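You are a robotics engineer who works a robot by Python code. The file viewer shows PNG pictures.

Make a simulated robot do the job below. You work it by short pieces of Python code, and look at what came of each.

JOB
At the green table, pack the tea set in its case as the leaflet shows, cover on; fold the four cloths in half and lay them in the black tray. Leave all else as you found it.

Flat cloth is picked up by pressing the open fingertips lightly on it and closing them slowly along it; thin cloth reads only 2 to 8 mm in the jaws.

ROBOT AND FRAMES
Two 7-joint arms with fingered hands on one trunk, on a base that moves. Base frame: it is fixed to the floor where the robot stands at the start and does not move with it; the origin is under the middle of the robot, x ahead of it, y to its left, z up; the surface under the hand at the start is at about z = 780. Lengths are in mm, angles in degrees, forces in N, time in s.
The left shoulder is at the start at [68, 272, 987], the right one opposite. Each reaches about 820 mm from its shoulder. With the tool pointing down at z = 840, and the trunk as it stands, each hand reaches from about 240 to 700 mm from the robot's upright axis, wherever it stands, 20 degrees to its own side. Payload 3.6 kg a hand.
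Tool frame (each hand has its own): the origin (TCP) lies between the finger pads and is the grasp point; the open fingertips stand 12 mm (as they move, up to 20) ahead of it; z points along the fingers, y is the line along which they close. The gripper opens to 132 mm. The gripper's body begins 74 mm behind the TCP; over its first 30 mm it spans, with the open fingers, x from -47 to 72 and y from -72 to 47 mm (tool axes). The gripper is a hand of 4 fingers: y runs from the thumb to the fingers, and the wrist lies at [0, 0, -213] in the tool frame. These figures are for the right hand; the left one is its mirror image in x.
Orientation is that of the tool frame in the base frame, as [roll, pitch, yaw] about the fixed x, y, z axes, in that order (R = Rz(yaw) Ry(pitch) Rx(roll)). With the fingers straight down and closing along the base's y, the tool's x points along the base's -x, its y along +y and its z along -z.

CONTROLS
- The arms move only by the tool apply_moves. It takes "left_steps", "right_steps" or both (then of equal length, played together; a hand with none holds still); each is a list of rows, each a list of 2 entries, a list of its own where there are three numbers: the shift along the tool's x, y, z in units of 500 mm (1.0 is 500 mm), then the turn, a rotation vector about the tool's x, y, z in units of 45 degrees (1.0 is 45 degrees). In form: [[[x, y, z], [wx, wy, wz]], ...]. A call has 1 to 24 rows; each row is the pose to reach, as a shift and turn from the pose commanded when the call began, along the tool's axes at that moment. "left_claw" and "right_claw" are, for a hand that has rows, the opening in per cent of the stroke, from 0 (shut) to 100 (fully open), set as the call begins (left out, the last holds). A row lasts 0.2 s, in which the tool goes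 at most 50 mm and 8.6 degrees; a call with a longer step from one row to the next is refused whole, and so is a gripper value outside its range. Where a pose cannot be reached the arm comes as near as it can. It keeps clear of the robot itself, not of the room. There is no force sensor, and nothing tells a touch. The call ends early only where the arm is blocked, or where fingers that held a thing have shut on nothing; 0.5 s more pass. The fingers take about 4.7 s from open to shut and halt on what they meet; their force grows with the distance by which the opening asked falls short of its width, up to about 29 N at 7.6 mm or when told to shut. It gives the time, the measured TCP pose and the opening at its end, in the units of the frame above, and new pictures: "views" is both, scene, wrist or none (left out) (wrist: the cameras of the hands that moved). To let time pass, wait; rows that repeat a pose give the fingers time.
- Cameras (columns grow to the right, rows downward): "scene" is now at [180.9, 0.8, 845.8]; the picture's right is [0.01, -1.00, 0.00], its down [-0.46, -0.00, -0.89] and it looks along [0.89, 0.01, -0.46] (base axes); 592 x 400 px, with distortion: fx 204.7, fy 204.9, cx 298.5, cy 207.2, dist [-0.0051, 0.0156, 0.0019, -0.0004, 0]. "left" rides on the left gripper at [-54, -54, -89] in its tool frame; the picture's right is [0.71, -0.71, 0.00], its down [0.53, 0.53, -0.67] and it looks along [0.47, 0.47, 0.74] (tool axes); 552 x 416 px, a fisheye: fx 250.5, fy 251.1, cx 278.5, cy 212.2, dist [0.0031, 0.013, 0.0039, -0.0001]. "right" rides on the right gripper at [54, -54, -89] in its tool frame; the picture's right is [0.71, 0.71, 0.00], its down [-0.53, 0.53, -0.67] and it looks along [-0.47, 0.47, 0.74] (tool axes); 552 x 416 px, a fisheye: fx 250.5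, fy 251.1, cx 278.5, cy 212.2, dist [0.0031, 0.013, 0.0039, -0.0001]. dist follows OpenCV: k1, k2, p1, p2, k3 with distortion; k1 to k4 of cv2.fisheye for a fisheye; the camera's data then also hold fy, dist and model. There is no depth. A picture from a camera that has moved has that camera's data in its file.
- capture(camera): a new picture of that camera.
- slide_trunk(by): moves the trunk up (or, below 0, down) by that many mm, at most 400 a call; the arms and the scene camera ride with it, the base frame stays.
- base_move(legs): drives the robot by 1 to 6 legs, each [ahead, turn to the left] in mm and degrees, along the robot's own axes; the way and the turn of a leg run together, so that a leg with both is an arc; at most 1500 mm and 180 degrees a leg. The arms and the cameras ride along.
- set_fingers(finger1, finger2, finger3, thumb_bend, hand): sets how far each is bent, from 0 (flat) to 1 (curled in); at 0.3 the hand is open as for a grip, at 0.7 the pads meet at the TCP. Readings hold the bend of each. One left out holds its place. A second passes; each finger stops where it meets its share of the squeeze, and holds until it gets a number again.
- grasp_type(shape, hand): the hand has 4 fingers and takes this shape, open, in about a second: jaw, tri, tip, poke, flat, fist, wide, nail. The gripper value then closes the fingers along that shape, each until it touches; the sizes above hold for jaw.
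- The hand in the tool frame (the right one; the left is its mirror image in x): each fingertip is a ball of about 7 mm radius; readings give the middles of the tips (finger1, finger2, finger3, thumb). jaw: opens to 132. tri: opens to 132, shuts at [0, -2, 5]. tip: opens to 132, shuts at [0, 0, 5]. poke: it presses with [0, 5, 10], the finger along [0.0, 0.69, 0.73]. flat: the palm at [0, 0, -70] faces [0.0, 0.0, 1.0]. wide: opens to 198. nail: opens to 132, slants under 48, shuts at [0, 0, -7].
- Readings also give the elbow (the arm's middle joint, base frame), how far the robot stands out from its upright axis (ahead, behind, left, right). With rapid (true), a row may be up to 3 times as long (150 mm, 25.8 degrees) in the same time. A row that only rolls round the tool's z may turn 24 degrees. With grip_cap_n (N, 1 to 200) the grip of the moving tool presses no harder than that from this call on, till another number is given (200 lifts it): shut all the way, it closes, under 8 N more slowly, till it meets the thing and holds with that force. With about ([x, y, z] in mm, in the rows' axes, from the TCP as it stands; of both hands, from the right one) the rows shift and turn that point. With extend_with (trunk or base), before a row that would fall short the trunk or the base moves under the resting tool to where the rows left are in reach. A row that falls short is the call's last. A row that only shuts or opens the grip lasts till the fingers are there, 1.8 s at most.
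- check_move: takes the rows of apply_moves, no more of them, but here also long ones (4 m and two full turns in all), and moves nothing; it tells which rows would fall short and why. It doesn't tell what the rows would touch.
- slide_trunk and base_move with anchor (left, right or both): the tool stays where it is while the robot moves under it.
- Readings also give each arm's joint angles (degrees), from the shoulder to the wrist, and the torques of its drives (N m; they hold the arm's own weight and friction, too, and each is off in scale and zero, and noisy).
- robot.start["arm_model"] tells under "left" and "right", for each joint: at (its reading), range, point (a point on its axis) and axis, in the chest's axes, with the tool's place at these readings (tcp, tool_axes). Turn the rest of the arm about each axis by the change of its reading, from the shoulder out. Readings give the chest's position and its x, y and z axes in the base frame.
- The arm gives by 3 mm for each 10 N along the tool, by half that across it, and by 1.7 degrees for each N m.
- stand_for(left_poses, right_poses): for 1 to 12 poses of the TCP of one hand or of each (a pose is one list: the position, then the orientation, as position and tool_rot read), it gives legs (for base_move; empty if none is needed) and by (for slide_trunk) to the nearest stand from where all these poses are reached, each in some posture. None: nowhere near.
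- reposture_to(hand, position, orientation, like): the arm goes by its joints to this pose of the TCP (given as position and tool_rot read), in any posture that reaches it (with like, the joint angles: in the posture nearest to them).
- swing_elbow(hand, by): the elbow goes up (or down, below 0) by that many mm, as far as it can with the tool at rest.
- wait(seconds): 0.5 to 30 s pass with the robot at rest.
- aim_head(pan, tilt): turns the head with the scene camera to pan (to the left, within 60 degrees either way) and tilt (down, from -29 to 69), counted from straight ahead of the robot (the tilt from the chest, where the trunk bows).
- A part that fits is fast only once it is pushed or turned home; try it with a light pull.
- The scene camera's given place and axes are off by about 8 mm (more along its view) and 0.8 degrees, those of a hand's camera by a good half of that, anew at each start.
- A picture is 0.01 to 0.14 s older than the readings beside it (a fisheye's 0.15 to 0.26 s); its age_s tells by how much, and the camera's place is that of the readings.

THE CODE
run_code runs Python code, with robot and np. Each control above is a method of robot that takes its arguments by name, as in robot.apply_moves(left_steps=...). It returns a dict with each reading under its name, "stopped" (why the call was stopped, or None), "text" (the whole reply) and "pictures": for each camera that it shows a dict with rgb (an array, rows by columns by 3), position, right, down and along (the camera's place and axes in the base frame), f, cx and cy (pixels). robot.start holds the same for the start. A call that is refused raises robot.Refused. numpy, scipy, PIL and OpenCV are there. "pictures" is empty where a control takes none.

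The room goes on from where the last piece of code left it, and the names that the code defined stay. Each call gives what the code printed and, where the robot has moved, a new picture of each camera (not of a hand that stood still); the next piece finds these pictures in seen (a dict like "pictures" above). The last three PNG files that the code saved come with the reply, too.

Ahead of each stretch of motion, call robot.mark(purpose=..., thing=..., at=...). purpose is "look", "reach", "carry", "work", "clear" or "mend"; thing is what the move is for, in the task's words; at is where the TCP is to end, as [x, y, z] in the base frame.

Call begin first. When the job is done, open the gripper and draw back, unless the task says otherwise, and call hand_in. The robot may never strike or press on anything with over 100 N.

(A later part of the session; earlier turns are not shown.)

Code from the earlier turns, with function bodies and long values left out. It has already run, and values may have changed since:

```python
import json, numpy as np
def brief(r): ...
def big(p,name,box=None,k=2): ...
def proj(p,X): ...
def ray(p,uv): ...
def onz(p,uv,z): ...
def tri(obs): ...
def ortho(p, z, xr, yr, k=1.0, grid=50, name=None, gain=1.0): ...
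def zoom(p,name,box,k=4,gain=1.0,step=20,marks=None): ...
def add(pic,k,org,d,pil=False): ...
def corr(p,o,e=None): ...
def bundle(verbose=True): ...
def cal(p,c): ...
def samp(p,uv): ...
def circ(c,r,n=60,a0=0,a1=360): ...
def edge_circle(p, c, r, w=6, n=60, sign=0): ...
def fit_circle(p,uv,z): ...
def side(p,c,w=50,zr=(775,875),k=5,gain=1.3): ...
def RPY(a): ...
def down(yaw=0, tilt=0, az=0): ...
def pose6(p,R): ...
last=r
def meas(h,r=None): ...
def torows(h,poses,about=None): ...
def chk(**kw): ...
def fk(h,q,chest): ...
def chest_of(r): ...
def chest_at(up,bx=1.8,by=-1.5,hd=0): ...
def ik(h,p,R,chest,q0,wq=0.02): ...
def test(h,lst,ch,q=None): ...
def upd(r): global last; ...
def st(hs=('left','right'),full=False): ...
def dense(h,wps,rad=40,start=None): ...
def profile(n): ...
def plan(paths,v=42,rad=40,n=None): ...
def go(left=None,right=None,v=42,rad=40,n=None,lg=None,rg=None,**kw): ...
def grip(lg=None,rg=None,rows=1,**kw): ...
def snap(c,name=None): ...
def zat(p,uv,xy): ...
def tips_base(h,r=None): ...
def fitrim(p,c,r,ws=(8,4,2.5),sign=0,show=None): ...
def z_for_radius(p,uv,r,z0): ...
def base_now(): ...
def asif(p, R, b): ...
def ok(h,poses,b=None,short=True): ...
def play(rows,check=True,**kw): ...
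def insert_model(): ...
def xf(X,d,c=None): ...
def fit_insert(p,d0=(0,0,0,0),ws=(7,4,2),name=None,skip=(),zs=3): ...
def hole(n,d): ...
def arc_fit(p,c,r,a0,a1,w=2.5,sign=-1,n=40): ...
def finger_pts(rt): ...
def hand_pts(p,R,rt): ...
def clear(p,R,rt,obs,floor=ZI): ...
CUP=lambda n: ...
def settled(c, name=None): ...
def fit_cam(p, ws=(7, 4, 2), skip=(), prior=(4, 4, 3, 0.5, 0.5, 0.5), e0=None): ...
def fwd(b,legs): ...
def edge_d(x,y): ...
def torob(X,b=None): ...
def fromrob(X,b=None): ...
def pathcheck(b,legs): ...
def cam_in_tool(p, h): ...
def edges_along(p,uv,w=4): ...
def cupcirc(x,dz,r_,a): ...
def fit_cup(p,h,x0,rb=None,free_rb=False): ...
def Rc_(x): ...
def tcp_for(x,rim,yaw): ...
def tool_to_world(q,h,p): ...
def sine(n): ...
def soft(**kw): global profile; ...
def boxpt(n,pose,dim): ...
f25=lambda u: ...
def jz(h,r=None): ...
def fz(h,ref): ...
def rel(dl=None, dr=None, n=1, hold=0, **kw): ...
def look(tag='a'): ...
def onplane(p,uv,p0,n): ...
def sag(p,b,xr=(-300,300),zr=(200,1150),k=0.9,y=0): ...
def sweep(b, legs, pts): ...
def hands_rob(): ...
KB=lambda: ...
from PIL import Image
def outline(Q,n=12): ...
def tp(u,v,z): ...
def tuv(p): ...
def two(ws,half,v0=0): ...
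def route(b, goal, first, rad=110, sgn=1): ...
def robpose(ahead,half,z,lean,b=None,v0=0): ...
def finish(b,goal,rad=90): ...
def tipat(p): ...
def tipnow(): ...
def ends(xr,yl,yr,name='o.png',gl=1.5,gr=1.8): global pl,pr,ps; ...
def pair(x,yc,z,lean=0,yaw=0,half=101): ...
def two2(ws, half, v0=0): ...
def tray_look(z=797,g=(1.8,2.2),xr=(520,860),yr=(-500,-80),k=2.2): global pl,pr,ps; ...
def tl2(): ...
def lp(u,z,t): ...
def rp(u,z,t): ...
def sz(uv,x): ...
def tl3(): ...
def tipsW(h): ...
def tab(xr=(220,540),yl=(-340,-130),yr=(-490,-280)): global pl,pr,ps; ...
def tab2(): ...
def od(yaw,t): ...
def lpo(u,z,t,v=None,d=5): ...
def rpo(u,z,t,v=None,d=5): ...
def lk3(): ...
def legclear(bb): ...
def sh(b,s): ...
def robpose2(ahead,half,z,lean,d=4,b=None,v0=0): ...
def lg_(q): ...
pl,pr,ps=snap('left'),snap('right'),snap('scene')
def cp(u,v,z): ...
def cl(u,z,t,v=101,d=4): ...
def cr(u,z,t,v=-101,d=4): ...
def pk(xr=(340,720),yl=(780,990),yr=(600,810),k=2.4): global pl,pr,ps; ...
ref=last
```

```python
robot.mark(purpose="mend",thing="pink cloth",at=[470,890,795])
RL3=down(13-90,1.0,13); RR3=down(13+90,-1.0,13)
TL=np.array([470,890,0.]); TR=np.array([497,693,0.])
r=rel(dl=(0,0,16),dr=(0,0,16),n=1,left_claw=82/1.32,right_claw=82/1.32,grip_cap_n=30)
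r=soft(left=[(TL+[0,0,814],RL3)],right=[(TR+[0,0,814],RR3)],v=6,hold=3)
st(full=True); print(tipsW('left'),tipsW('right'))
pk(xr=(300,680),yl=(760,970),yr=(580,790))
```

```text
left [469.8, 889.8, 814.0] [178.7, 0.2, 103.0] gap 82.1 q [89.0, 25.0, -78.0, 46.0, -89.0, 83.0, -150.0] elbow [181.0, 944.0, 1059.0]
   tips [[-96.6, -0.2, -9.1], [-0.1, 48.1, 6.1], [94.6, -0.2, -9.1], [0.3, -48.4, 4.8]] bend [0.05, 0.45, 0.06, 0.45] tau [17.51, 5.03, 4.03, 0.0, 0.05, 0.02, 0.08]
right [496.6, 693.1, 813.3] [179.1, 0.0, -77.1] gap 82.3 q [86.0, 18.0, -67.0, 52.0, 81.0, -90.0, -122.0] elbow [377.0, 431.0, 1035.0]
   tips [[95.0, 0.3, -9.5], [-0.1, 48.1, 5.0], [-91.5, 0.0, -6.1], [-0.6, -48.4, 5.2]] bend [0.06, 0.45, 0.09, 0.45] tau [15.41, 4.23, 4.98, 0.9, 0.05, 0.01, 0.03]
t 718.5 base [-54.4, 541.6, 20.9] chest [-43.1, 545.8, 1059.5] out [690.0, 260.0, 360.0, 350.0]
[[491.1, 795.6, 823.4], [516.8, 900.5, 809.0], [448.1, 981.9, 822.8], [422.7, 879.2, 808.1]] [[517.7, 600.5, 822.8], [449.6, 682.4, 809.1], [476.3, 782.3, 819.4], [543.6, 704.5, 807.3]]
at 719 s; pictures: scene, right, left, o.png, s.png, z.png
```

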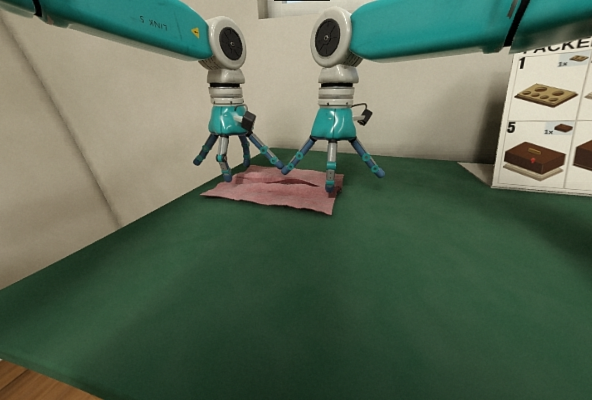

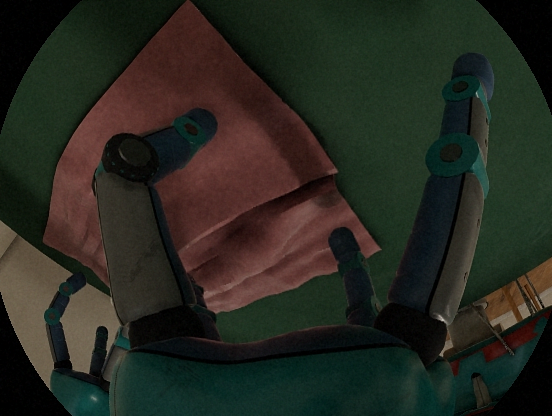

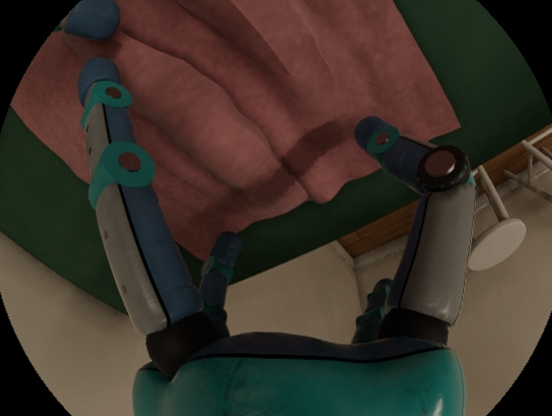

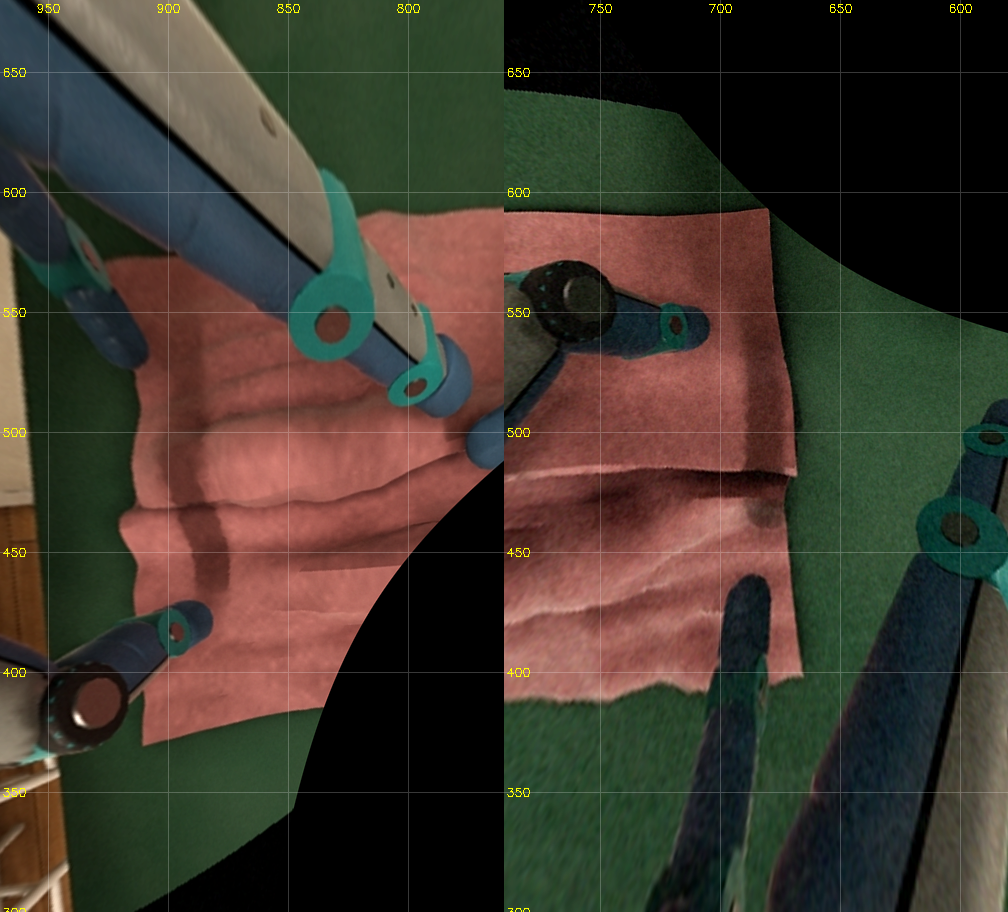

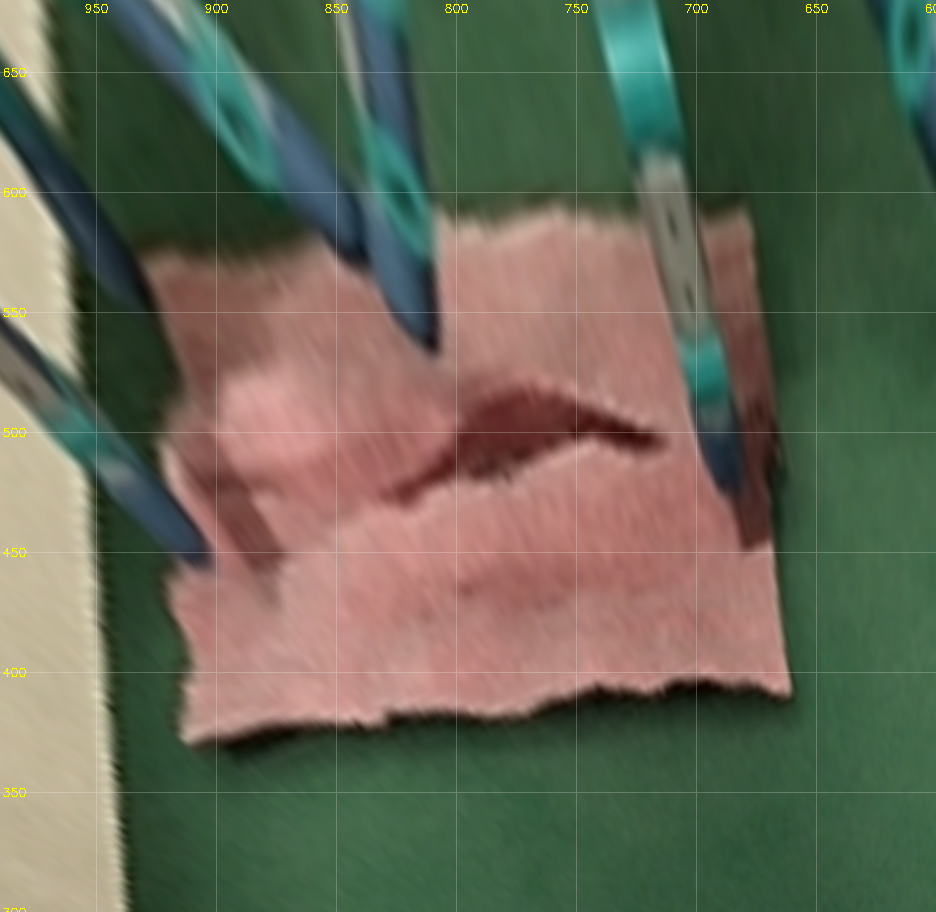

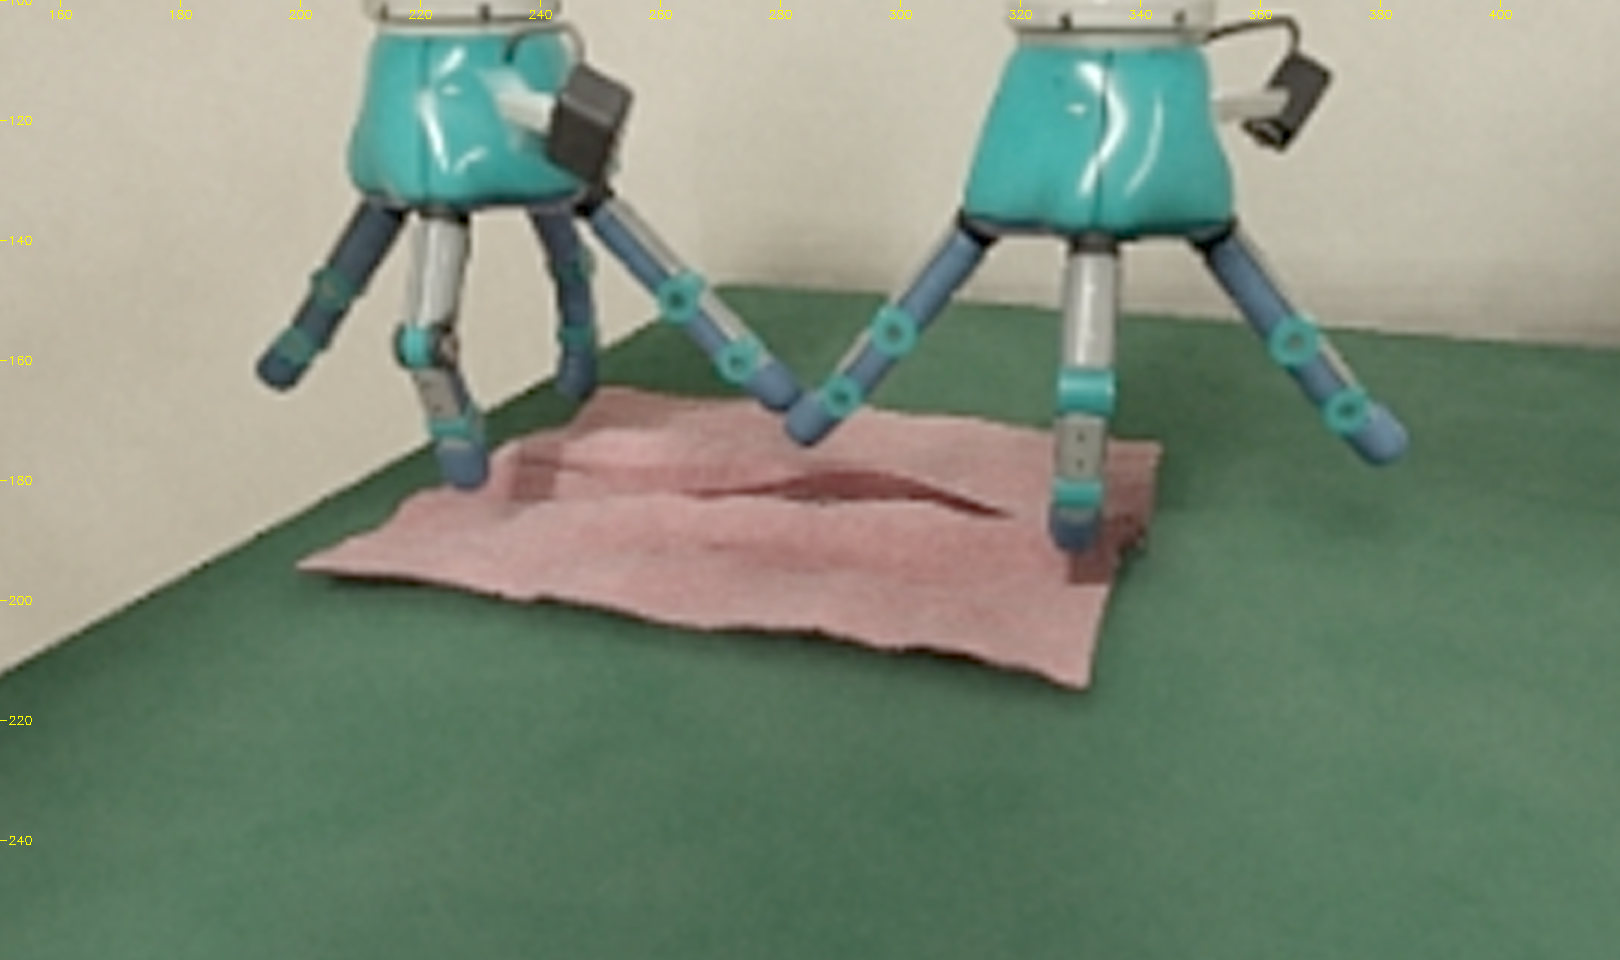

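```python
ref=last
pL=meas('left')[0]; pR=meas('right')[0]
r=rel(dl=(0,-2,794.2-pL[2]),dr=(0,0,794.8-pR[2]),n=4)
print(fz('left',ref),fz('right',ref)); print(tipsW('left'),tipsW('right'))
r=grip(132,132,rows=2)
st(full=True); print(fz('left',ref),fz('right',ref)); print(tipsW('left'),tipsW('right'))
pk(xr=(300,680),yl=(760,970),yr=(580,790))
```

```text
4.3 1.8
[[491.1, 794.0, 805.3], [516.8, 898.9, 790.8], [448.1, 980.3, 804.7], [422.7, 877.6, 790.1]] [[517.6, 600.8, 805.6], [450.9, 682.6, 792.5], [476.2, 782.6, 802.2], [543.4, 704.8, 790.1]]
left [468.4, 887.7, 794.8] [179.3, 0.2, 103.0] gap 131.9 q [87.0, 24.0, -78.0, 44.0, -89.0, 82.0, -151.0] elbow [183.0, 939.0, 1048.0]
   tips [[-96.6, -0.2, -9.1], [0.3, 73.5, 4.9], [94.6, -0.2, -9.1], [-1.1, -73.9, 5.5]] bend [0.05, 0.29, 0.06, 0.3] tau [16.32, 4.09, 3.27, -0.82, -0.29, -0.36, 0.05]
right [496.6, 693.4, 796.0] [179.2, 0.0, -77.1] gap 131.1 q [84.0, 17.0, -67.0, 51.0, 80.0, -88.0, -123.0] elbow [374.0, 433.0, 1026.0]
   tips [[95.0, 0.3, -9.5], [-0.3, 72.8, 5.0], [-91.5, 0.0, -6.1], [0.1, -73.4, 5.0]] bend [0.06, 0.3, 0.09, 0.3] tau [15.18, 4.41, 4.6, 1.25, 0.22, -0.09, 0.09]
t 721.5 base [-54.4, 541.6, 20.9] chest [-43.6, 545.5, 1059.6] out [700.0, 260.0, 360.0, 350.0]
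2.5 0.5
[[489.8, 793.5, 804.2], [540.0, 904.5, 790.8], [446.8, 979.8, 803.6], [396.7, 870.0, 788.4]] [[517.6, 600.8, 805.5], [425.5, 677.4, 792.0], [476.3, 782.6, 802.1], [568.1, 709.7, 790.0]]
at 721 s; pictures: scene, right, left, o.png, s.png, z.png
```

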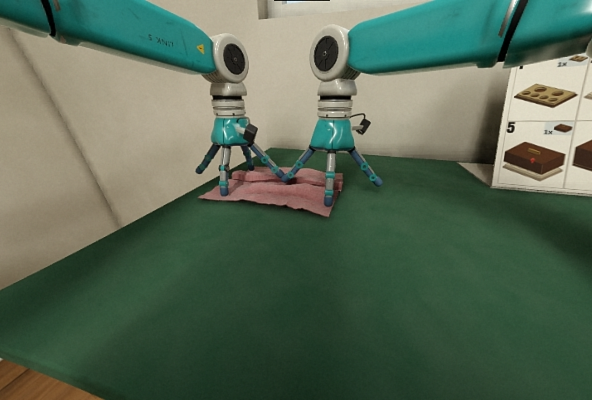

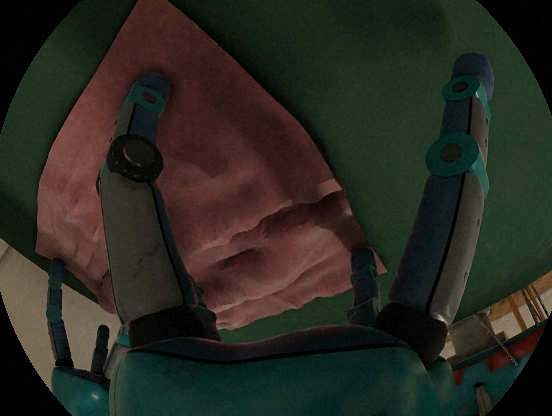

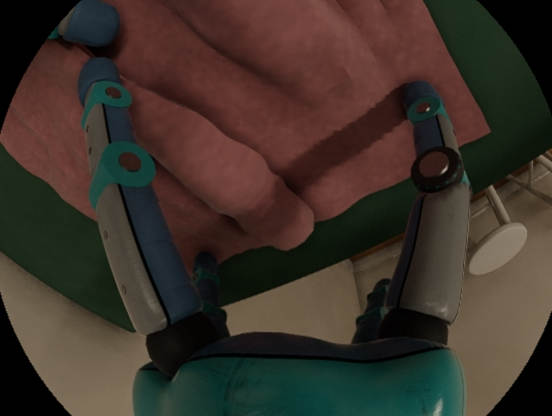

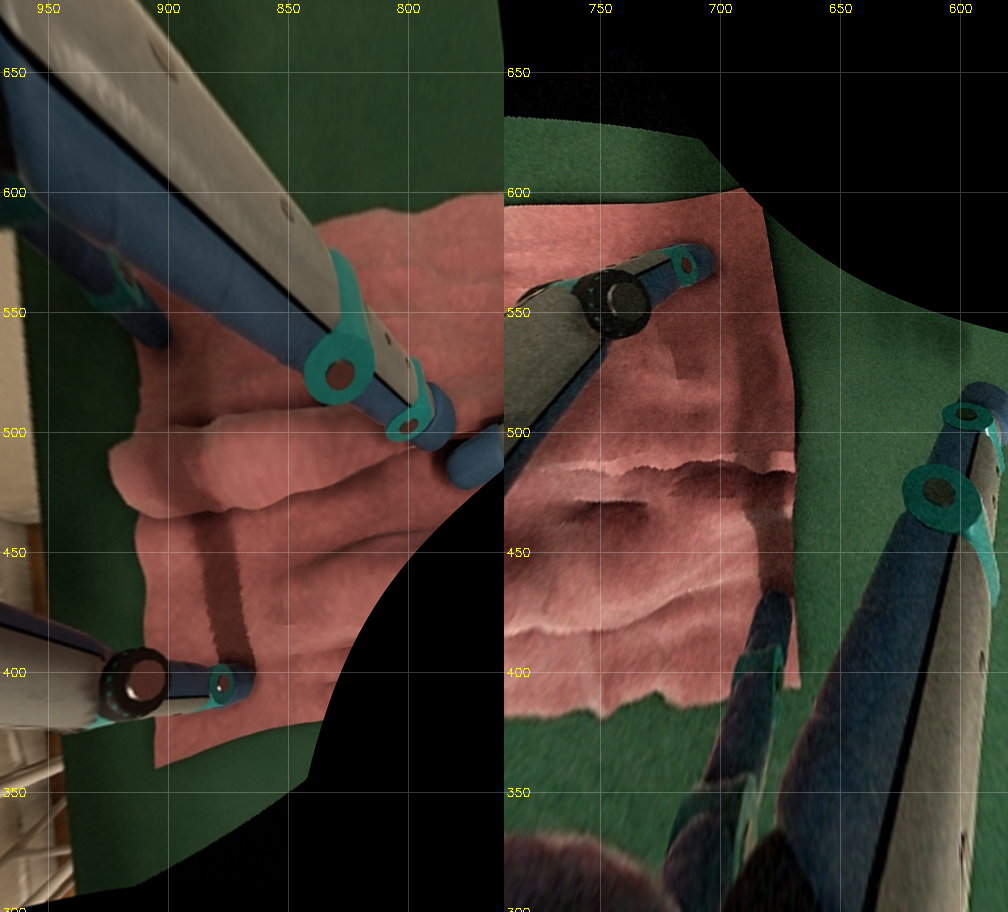

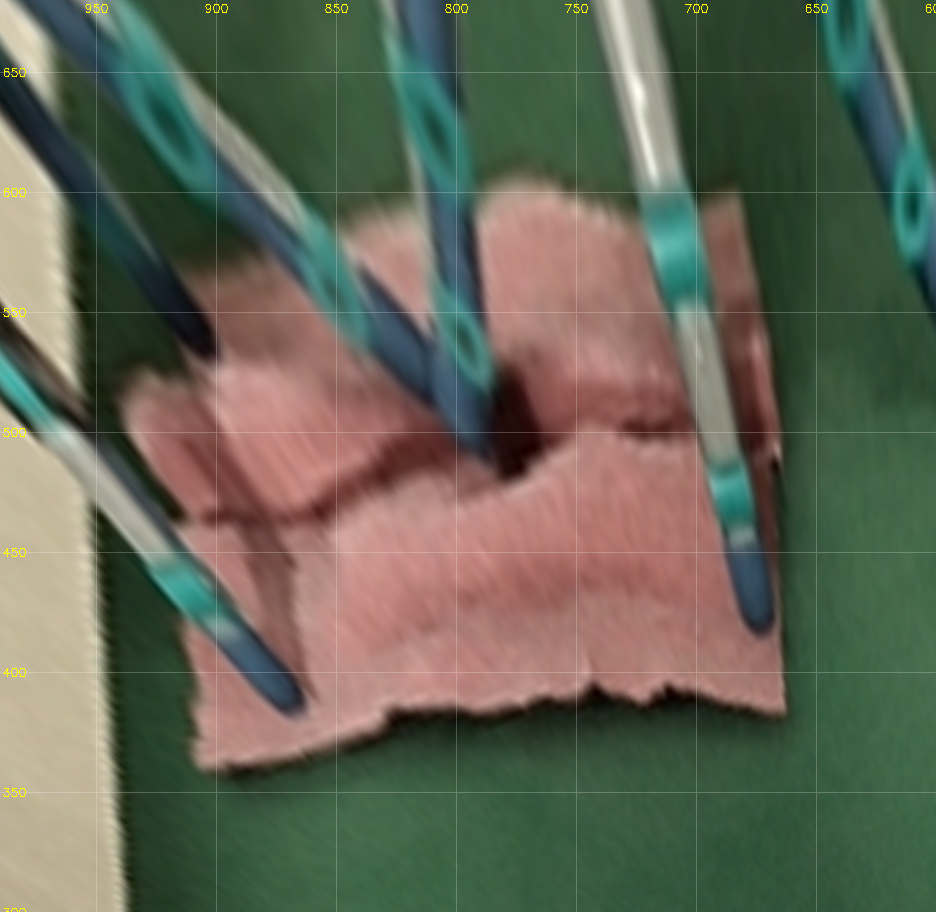

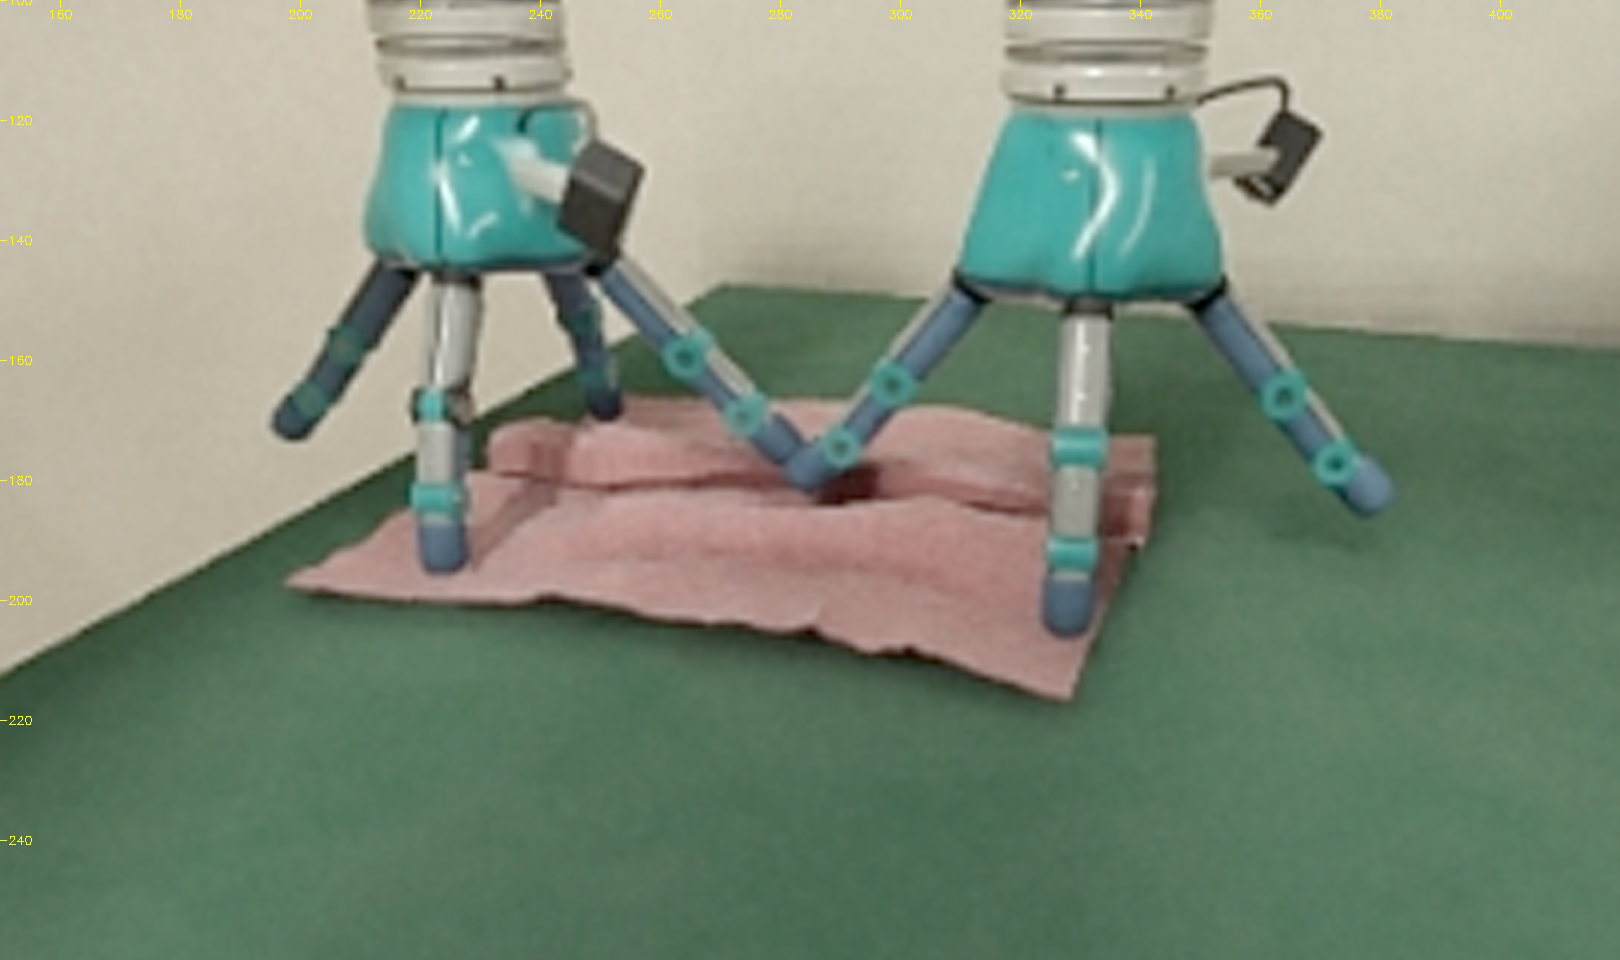

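```python
a=zoom(pl,None,(130,90,400,300),3.4,1.9); c=zoom(pr,None,(150,120,420,330),3.4,2.1)
Image.fromarray(np.hstack([a,c])).save('a.png')
zoom(ps,'z.png',(190,150,360,225),11,1.4,step=10)
print(pl['position'],pr['position'],ps['position'])
```

```text
[431.78555725 822.27791168 883.40343586] [561.87536942 656.62718096 883.62516001] [108.33545272 604.99664515 956.75500065]
at 721 s; pictures: a.png, z.png
```

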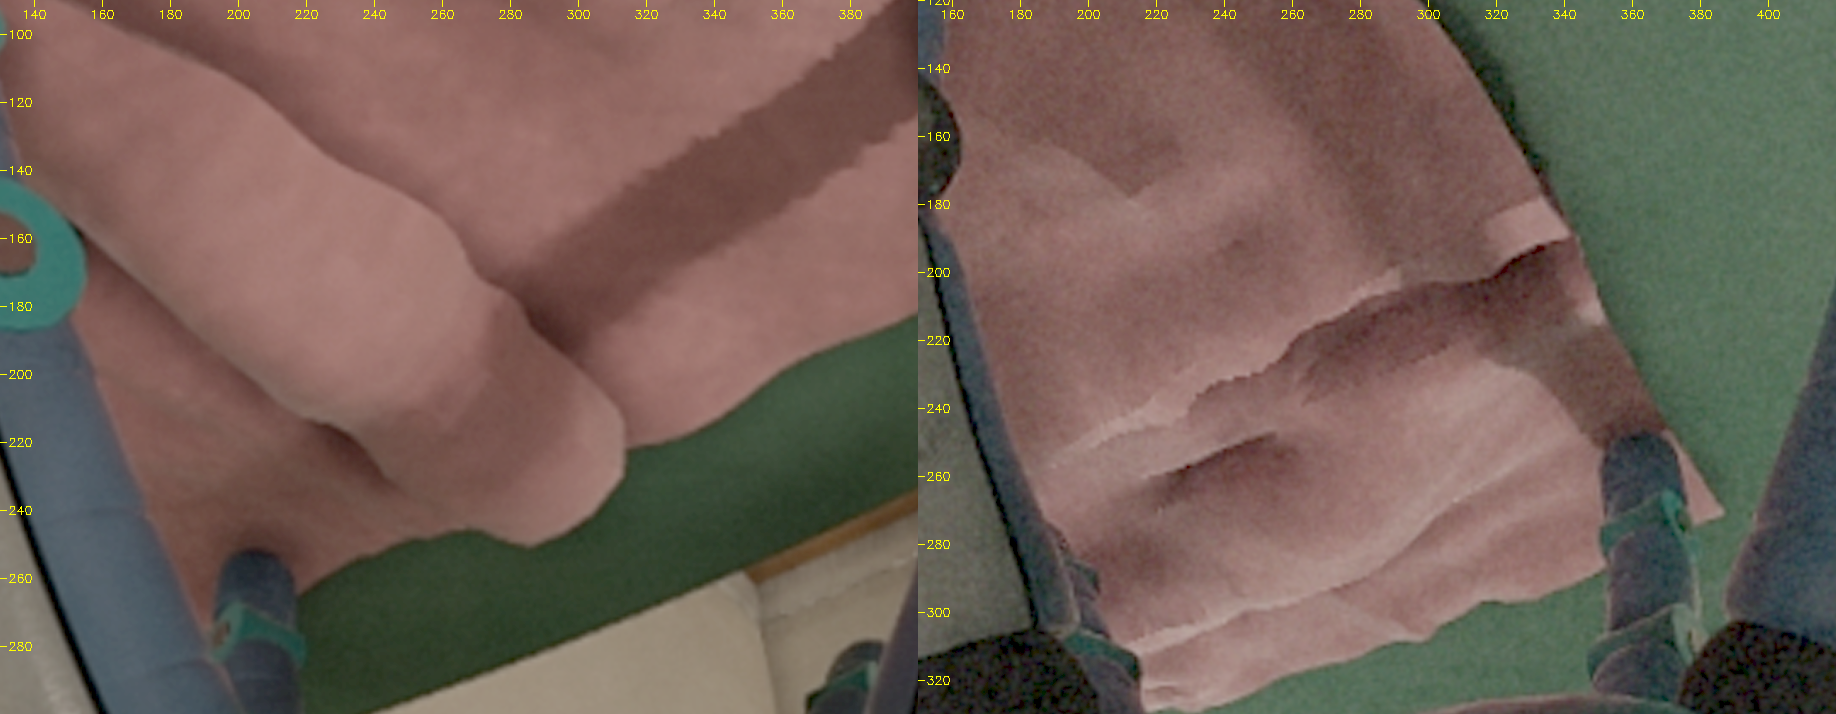

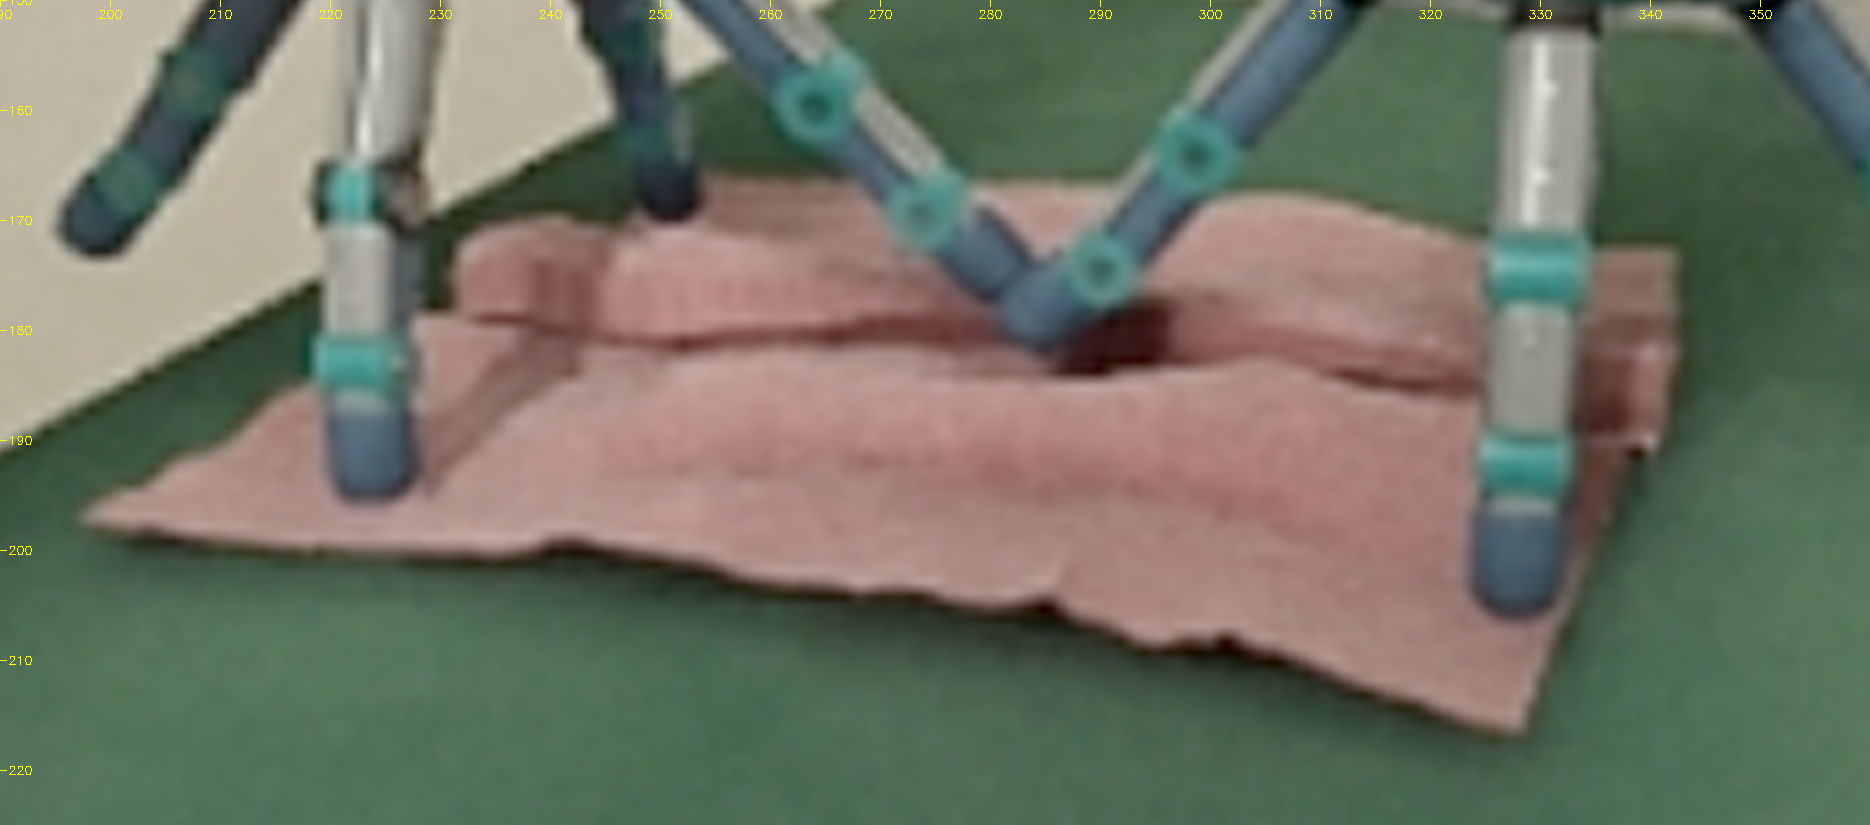

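```python
pk(xr=(300,680),yl=(760,970),yr=(580,790))
zoom(ps,'z.png',(190,150,360,225),11,1.4,step=10)
print(robot.capture(camera='scene')['text'][:600])
```

```text
taken
at 721 s; pictures: o.png, s.png, z.png
```

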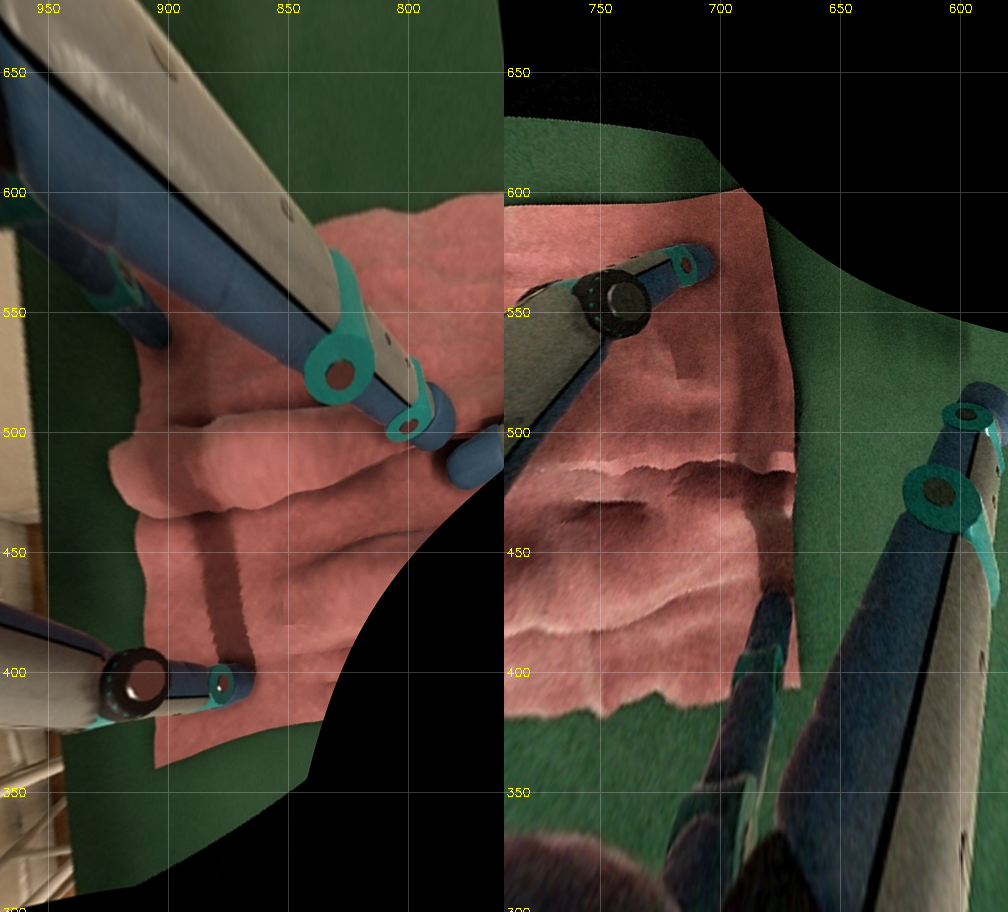

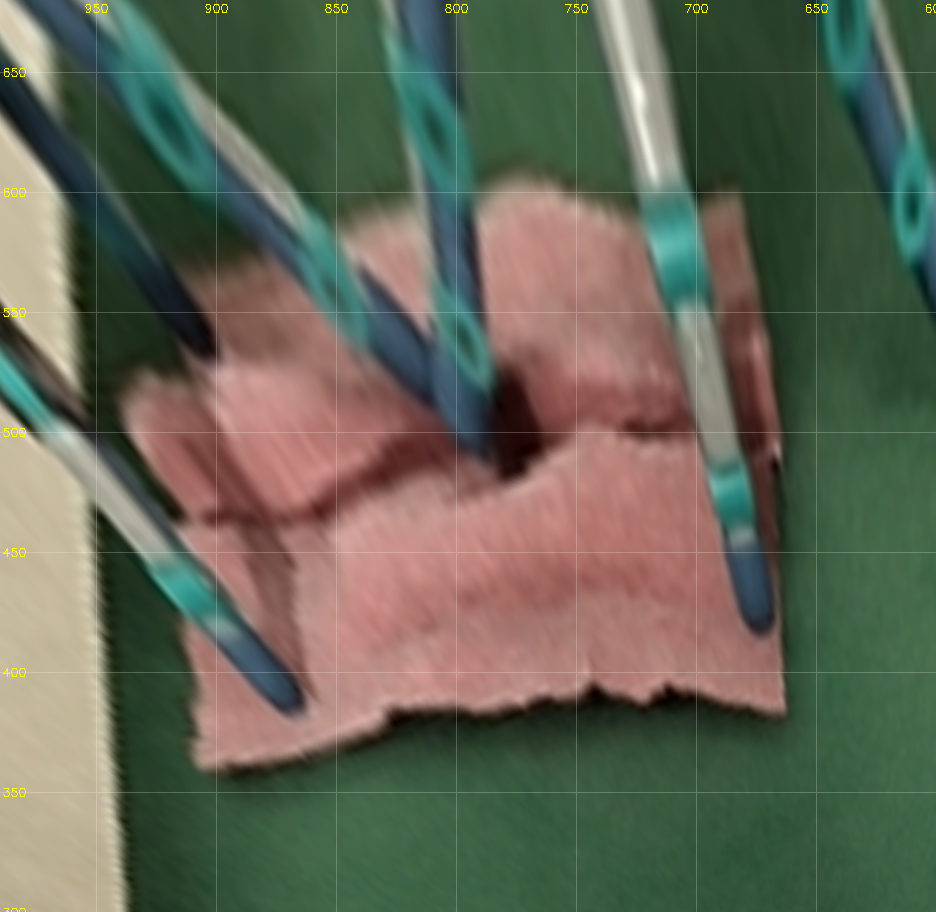

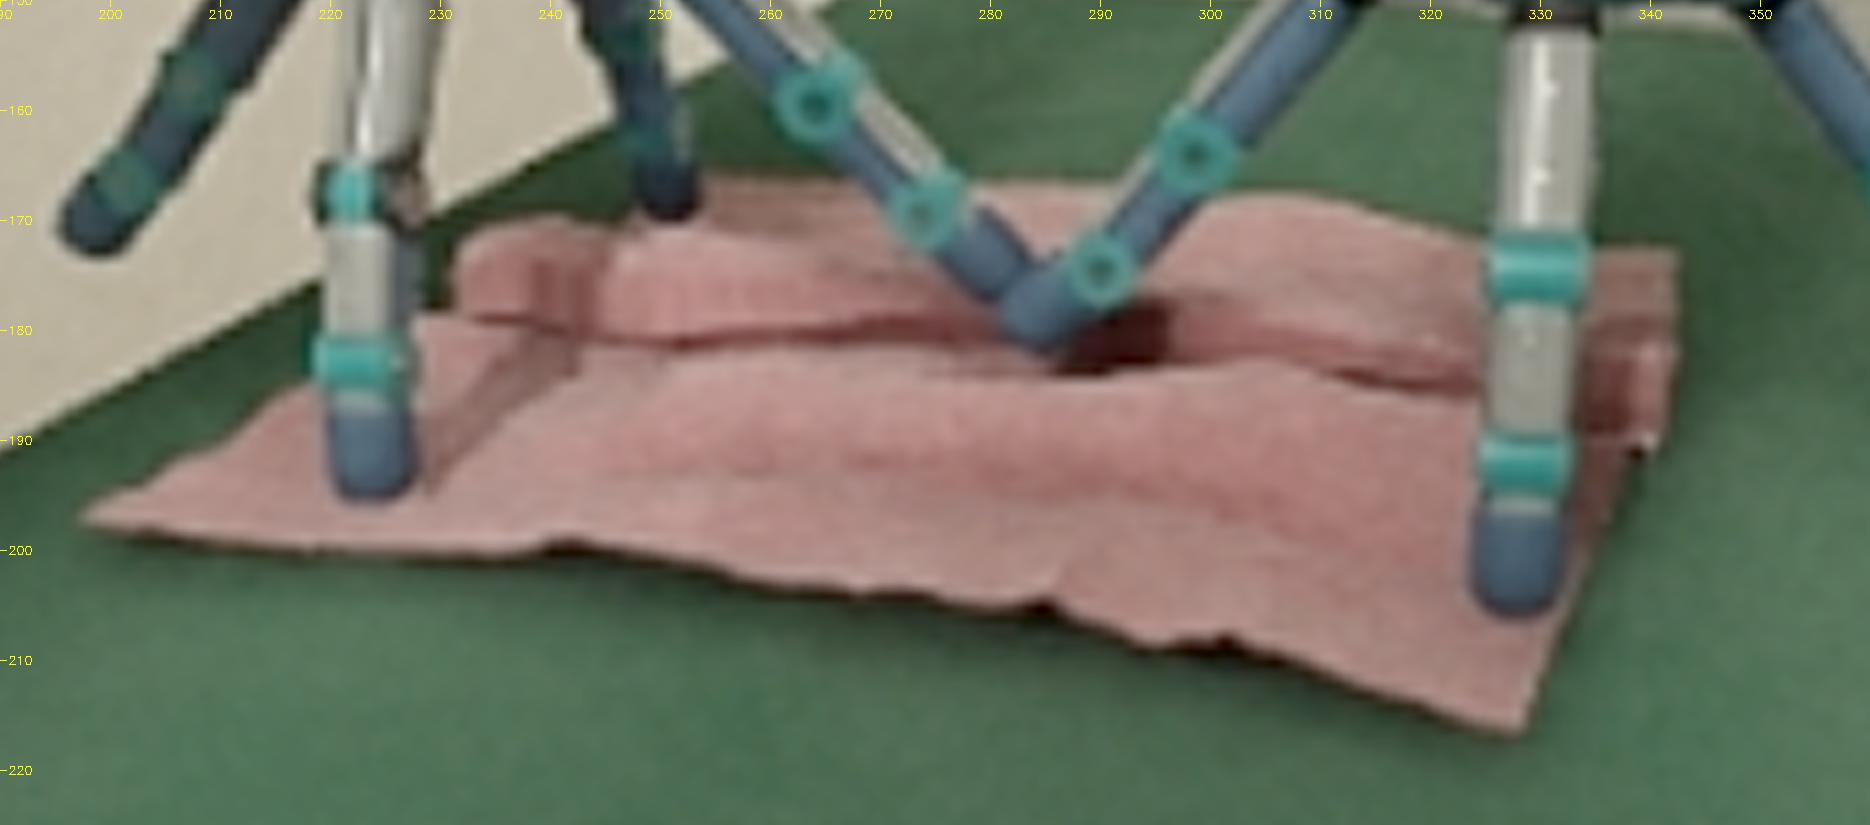

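```python
robot.mark(purpose="reach",thing="pink cloth",at=[479,890,796])
TL=np.array([479,889.5,0.]); TR=np.array([490,692,0.])
RL3=down(10-90,0.3,10); RR3=down(10+90,-0.5,10)
print(ok('left',[(TL+[0,0,822],RL3),(TL+[0,0,794],RL3)]),ok('right',[(TR+[0,0,822],RR3),(TR+[0,0,794],RR3)]))
r=rel(dl=(0,0,20),dr=(0,0,20),n=1)
r=soft(left=[(TL+[0,0,822],RL3)],right=[(TR+[0,0,822],RR3)],v=4,lg=46,rg=46,grip_cap_n=30,hold=4)
r=upd(robot.wait(seconds=1.0))
st(full=True); print(tipsW('left'),tipsW('right'))
pk(xr=(330,650),yl=(790,970),yr=(610,790),k=3)
```

```text
every row is in reach every row is in reach
left [478.5, 890.1, 821.6] [179.8, 0.0, 100.1] gap 45.5 q [90.0, 21.0, -78.0, 37.0, -88.0, 85.0, -158.0] elbow [190.0, 922.0, 1061.0]
   tips [[-92.2, -0.5, -6.0], [0.2, 28.3, 5.2], [91.8, -0.2, -6.6], [-0.3, -30.3, 5.3]] bend [0.09, 0.56, 0.09, 0.56] tau [17.7, 4.34, 3.45, -0.22, 0.08, 0.02, 0.06]
right [489.5, 691.7, 822.4] [179.5, 0.1, -79.8] gap 46.3 q [85.0, 19.0, -66.0, 56.0, 80.0, -91.0, -117.0] elbow [380.0, 424.0, 1037.0]
   tips [[89.3, 0.4, -4.0], [-0.1, 28.9, 5.1], [-91.5, 0.0, -6.1], [0.7, -29.6, 5.3]] bend [0.11, 0.57, 0.09, 0.56] tau [15.52, 4.52, 5.15, 0.82, 0.05, 0.01, 0.05]
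t 725.9 base [-54.4, 541.6, 20.9] chest [-43.1, 545.7, 1059.5] out [690.0, 260.0, 350.0, 350.0]
[[494.2, 799.2, 827.6], [506.3, 895.3, 816.5], [462.2, 980.4, 828.2], [448.7, 884.5, 816.2]] [[505.0, 603.7, 826.2], [461.0, 686.7, 817.6], [473.4, 781.8, 828.7], [518.7, 696.3, 816.8]]
at 726 s; pictures: scene, right, left, o.png, s.png, z.png
```

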